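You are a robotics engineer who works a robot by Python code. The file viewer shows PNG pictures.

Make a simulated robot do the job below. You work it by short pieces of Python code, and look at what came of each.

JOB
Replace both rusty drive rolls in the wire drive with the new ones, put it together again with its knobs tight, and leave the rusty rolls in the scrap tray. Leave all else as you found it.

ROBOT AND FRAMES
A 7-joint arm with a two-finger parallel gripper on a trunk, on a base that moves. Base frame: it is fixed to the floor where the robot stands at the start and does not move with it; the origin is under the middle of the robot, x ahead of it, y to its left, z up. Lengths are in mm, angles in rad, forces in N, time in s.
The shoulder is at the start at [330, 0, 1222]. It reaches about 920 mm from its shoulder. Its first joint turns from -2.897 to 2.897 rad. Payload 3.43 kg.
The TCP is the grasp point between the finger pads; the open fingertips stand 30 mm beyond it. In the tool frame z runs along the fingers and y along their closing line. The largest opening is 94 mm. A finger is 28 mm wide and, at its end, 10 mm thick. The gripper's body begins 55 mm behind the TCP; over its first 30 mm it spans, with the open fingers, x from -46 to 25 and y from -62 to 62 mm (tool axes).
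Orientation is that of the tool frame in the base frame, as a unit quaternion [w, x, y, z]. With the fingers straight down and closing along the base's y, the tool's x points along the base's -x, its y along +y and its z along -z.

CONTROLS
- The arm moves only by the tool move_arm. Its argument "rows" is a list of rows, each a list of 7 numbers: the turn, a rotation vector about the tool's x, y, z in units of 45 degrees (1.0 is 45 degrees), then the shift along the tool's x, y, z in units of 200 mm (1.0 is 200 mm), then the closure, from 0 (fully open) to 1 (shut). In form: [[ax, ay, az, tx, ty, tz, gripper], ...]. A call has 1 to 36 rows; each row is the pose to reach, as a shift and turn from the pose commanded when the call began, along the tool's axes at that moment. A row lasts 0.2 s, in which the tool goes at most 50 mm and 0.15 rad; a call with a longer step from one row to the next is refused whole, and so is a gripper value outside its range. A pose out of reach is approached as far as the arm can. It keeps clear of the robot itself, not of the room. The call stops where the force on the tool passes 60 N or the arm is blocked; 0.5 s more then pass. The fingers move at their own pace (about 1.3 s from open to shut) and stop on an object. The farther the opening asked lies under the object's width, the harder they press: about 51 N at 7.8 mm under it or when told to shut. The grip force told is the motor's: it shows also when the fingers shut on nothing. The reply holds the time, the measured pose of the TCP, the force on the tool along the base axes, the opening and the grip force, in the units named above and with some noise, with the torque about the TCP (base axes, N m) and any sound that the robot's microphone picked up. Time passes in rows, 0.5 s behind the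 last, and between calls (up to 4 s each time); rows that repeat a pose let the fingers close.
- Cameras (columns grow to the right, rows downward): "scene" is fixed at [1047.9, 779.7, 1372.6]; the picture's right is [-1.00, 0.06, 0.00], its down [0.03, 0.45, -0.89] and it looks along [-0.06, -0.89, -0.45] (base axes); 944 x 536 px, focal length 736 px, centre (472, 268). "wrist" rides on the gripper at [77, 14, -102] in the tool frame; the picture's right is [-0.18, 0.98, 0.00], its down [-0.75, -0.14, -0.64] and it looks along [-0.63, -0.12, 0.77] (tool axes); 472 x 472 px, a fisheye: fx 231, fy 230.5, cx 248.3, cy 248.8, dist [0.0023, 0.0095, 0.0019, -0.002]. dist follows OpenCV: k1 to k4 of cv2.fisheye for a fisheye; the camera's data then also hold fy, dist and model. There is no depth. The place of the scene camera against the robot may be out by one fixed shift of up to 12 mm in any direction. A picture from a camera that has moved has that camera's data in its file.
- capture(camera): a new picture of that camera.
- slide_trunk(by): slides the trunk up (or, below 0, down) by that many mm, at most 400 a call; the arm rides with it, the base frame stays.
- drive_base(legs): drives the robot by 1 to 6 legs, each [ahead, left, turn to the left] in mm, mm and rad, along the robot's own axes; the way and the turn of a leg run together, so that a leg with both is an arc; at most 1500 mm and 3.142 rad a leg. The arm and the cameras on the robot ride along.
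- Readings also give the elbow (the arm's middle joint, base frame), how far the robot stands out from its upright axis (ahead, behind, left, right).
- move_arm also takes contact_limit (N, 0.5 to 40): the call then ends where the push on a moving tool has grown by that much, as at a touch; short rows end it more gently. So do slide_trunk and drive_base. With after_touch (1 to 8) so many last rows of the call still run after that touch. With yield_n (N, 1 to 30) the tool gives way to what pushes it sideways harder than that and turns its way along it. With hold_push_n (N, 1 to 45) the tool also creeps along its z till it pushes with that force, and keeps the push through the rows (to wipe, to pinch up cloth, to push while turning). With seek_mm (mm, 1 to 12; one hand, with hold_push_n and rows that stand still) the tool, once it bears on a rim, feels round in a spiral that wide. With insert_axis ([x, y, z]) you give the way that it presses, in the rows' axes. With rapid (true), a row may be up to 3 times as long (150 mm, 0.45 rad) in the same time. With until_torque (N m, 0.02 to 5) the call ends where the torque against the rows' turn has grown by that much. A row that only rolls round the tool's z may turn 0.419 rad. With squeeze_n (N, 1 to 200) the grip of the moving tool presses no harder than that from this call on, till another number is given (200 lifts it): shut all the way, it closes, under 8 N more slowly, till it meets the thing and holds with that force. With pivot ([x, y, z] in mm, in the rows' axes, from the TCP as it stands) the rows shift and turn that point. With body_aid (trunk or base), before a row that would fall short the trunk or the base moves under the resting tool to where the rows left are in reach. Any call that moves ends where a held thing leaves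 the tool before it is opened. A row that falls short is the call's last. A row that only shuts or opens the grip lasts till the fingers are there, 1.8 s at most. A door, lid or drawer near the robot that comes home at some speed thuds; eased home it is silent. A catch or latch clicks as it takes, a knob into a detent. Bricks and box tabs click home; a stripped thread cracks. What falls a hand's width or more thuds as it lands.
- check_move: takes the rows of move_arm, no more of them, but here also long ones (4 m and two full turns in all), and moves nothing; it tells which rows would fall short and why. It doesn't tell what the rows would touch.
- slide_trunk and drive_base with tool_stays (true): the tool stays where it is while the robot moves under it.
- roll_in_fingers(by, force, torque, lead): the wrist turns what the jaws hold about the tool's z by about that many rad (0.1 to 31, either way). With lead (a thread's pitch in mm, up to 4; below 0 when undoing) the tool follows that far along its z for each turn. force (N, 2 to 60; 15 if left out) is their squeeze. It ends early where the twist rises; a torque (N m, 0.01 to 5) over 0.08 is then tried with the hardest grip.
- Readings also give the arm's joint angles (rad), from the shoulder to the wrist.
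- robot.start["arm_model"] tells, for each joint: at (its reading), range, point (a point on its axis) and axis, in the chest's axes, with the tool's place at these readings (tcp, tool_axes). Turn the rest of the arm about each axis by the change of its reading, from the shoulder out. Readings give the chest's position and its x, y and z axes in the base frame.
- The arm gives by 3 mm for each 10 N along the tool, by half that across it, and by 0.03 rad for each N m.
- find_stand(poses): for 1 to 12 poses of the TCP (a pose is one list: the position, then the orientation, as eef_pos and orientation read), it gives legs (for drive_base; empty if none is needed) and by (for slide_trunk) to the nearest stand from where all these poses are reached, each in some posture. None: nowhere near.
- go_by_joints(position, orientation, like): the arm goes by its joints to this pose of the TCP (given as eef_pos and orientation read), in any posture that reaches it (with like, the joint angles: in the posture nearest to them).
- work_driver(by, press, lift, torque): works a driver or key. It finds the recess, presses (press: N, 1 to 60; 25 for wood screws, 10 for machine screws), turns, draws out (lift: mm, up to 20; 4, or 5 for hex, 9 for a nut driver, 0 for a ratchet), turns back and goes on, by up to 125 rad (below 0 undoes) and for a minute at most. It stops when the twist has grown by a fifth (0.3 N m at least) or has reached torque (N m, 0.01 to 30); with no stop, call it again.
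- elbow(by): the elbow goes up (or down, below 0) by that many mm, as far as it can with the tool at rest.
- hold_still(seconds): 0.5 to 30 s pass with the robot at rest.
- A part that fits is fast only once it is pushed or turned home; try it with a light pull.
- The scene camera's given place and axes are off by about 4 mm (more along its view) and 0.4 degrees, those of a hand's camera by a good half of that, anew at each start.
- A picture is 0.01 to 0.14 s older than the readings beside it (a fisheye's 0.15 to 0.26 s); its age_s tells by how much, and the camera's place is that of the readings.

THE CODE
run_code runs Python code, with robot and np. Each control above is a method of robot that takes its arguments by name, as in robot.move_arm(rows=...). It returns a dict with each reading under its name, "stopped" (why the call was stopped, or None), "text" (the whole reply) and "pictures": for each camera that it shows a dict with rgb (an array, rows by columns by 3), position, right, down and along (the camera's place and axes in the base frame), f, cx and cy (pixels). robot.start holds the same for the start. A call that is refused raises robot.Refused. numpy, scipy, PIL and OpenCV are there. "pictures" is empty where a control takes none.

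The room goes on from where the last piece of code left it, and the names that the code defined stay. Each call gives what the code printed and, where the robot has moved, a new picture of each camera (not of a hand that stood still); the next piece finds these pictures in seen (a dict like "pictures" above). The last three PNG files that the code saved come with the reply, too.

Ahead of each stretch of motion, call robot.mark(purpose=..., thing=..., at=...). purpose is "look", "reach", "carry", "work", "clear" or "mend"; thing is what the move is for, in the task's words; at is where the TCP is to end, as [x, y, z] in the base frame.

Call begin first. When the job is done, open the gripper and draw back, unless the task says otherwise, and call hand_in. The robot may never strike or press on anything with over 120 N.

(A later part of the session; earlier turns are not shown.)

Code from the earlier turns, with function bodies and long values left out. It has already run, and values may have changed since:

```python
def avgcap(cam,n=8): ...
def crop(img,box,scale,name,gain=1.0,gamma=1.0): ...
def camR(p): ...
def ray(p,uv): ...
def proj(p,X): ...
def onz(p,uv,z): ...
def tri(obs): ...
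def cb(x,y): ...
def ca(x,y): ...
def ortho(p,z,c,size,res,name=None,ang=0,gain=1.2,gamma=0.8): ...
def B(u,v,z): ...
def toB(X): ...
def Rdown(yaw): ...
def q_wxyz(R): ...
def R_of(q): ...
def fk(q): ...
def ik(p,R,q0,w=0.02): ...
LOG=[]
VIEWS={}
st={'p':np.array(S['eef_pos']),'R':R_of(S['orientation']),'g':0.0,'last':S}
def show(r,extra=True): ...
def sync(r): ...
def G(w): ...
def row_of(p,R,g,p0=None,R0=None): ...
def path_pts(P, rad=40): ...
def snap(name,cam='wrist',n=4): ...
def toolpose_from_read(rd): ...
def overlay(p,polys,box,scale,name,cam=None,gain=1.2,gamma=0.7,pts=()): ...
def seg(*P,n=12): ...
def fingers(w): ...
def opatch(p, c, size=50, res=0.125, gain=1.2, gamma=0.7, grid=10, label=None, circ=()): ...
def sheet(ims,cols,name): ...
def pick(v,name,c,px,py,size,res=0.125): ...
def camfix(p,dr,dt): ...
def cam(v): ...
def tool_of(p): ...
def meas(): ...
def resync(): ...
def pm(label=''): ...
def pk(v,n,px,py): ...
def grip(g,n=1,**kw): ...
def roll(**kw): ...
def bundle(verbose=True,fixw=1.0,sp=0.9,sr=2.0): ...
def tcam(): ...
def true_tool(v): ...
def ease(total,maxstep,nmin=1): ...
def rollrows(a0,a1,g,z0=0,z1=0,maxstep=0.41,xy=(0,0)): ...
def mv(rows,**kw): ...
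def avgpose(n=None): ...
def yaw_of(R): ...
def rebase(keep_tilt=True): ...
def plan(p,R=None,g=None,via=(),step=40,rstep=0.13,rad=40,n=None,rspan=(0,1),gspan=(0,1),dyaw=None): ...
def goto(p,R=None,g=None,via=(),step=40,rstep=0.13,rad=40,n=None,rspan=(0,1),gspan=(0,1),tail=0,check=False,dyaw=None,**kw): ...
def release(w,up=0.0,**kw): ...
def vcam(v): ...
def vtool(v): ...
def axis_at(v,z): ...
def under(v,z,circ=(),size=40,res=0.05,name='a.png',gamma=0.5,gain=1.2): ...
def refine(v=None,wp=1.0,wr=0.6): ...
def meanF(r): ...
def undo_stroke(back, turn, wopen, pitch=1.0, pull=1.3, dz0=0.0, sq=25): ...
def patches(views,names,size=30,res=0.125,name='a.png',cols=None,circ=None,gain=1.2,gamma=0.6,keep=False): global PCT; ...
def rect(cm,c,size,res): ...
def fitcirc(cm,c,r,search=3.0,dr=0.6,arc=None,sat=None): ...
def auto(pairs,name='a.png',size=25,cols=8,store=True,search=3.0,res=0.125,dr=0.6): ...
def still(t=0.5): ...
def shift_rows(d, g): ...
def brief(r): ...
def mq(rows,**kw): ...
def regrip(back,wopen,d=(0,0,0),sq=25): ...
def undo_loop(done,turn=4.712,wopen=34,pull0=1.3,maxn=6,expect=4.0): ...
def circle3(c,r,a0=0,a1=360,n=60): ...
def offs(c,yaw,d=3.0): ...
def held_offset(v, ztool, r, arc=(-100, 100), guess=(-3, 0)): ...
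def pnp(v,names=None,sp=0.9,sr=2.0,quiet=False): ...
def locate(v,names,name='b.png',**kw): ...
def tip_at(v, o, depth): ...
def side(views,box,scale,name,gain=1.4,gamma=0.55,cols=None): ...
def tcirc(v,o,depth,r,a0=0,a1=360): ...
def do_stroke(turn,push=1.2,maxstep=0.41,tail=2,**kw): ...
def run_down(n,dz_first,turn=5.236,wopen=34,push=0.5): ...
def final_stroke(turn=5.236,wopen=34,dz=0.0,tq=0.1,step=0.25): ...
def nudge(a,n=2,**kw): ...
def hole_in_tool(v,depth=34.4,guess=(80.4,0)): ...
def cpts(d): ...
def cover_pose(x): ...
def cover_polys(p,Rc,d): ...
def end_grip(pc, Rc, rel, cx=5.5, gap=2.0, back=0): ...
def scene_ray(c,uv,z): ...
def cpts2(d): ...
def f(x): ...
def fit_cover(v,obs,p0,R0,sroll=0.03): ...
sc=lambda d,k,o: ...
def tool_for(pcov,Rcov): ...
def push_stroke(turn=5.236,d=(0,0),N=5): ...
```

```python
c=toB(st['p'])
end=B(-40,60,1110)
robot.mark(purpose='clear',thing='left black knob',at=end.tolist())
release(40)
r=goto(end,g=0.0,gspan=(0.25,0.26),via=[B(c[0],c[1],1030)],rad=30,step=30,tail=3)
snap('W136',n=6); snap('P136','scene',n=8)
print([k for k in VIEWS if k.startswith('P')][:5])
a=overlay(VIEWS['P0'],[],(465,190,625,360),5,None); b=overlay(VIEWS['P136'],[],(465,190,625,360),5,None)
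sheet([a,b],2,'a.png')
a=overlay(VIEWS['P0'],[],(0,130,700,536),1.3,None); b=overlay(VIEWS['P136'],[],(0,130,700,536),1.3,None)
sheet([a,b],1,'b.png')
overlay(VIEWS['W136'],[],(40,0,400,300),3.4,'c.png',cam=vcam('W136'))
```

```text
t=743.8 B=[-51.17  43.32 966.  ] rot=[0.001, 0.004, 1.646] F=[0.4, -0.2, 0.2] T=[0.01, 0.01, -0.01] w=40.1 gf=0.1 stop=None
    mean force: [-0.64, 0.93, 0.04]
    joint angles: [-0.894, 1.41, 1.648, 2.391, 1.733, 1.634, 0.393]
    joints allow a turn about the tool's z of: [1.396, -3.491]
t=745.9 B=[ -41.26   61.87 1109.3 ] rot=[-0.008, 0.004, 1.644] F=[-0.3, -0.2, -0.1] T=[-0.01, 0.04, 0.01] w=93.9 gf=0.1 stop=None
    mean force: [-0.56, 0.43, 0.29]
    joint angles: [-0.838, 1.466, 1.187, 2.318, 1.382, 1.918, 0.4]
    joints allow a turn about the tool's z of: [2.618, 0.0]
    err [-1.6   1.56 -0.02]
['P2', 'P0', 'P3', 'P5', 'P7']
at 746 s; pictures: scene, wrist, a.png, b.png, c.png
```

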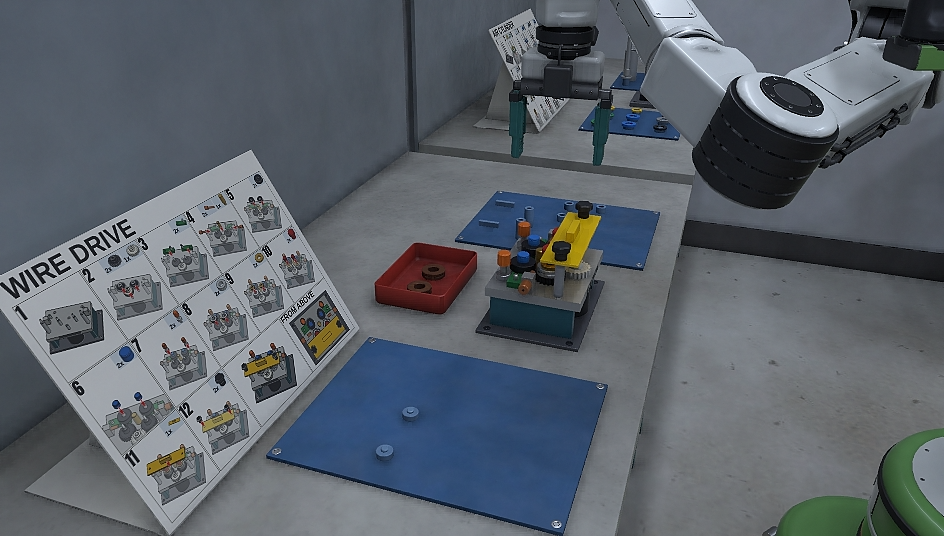

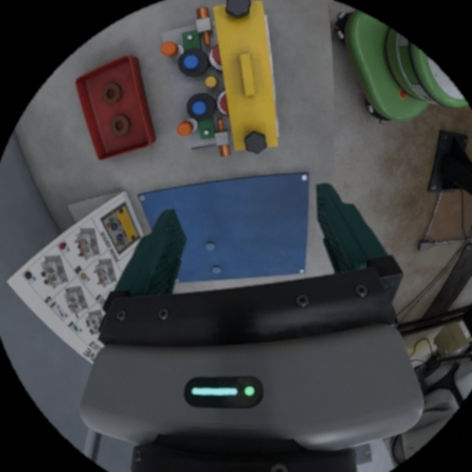

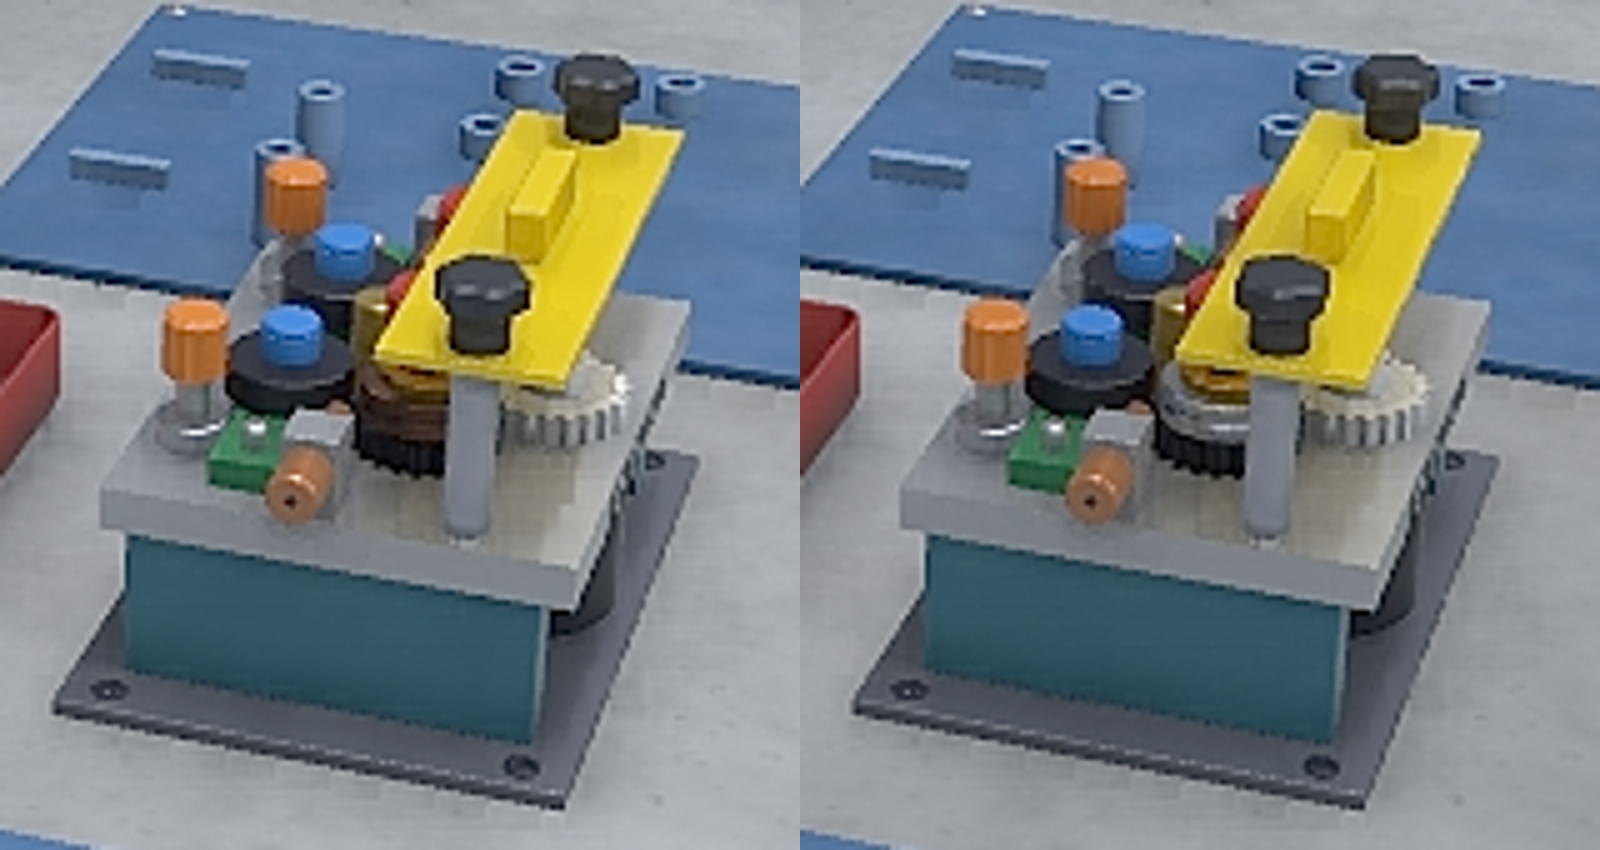

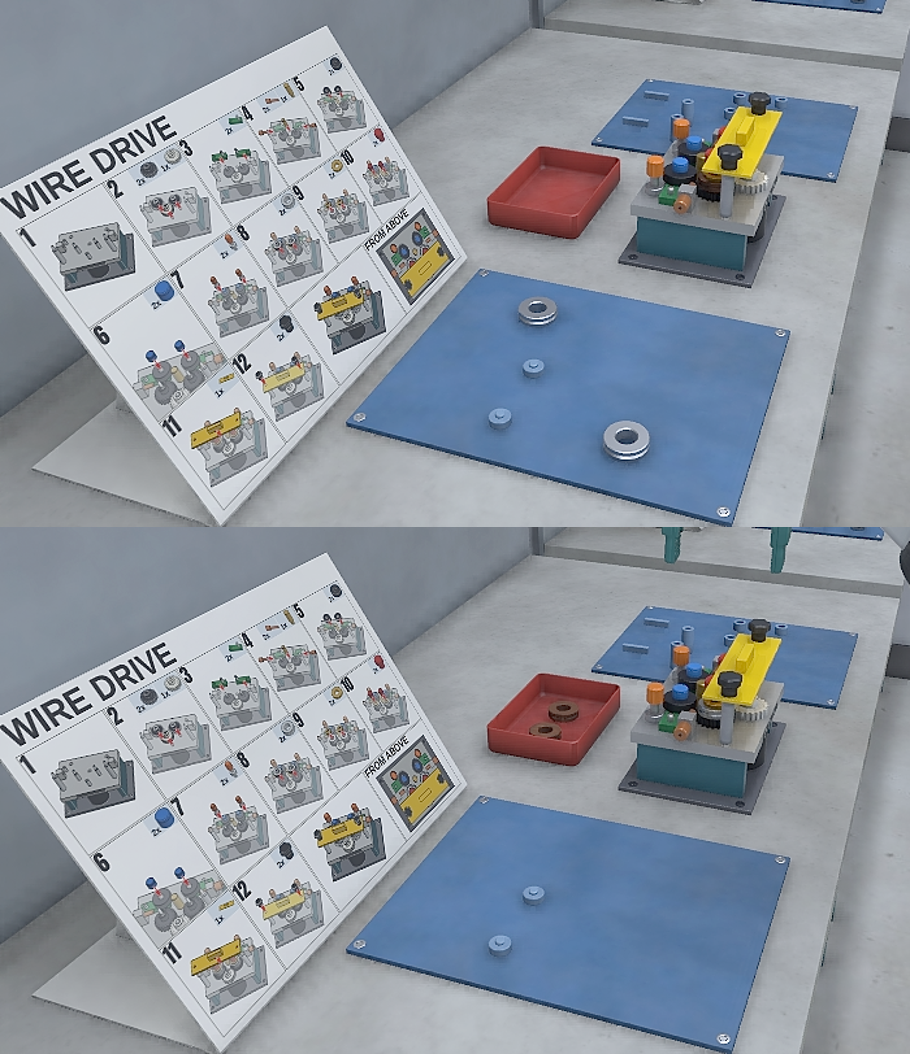

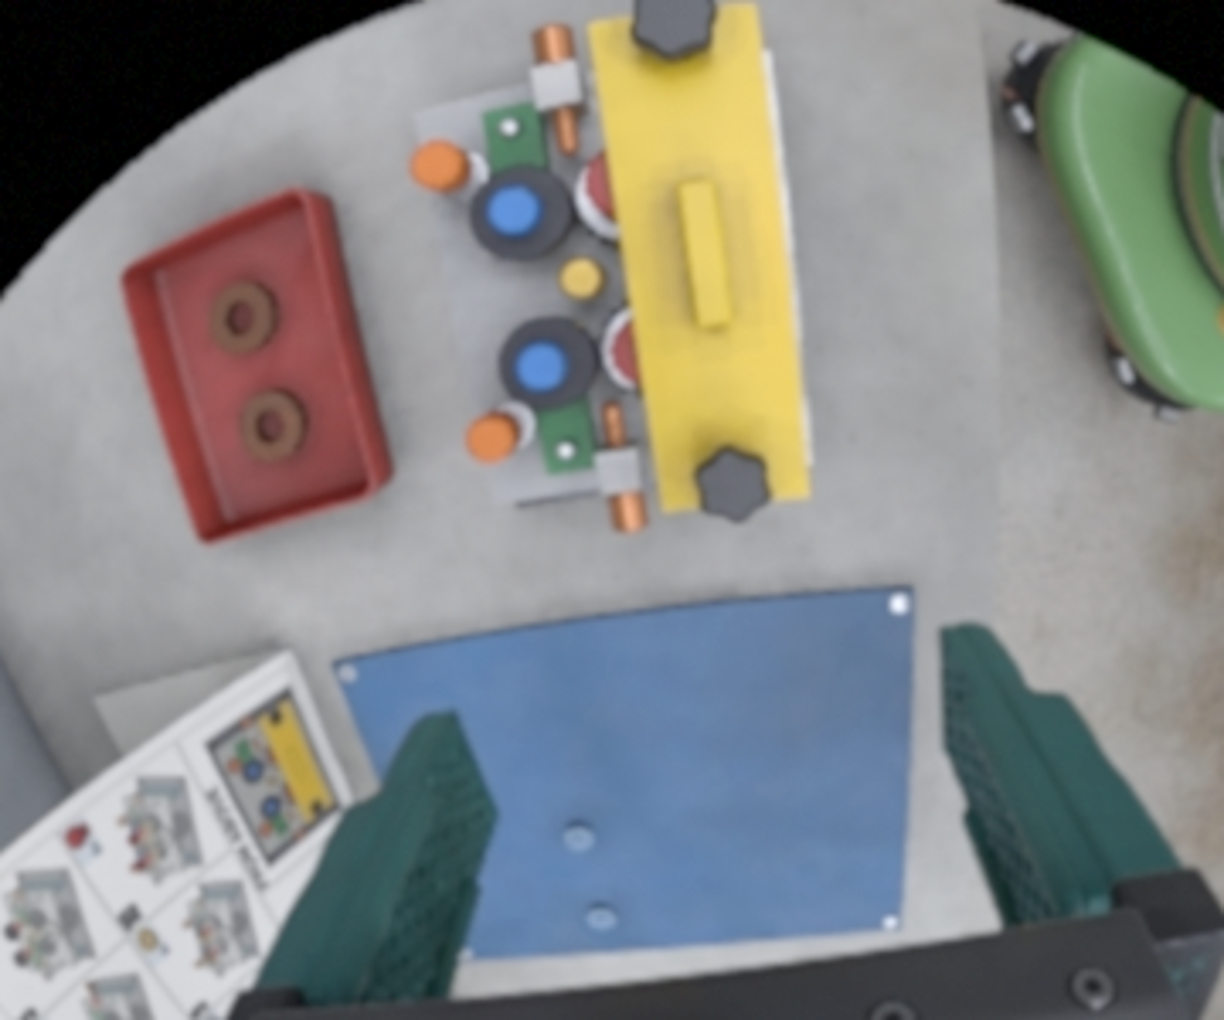

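Request:
hand_in()

```text
Handed in.
```

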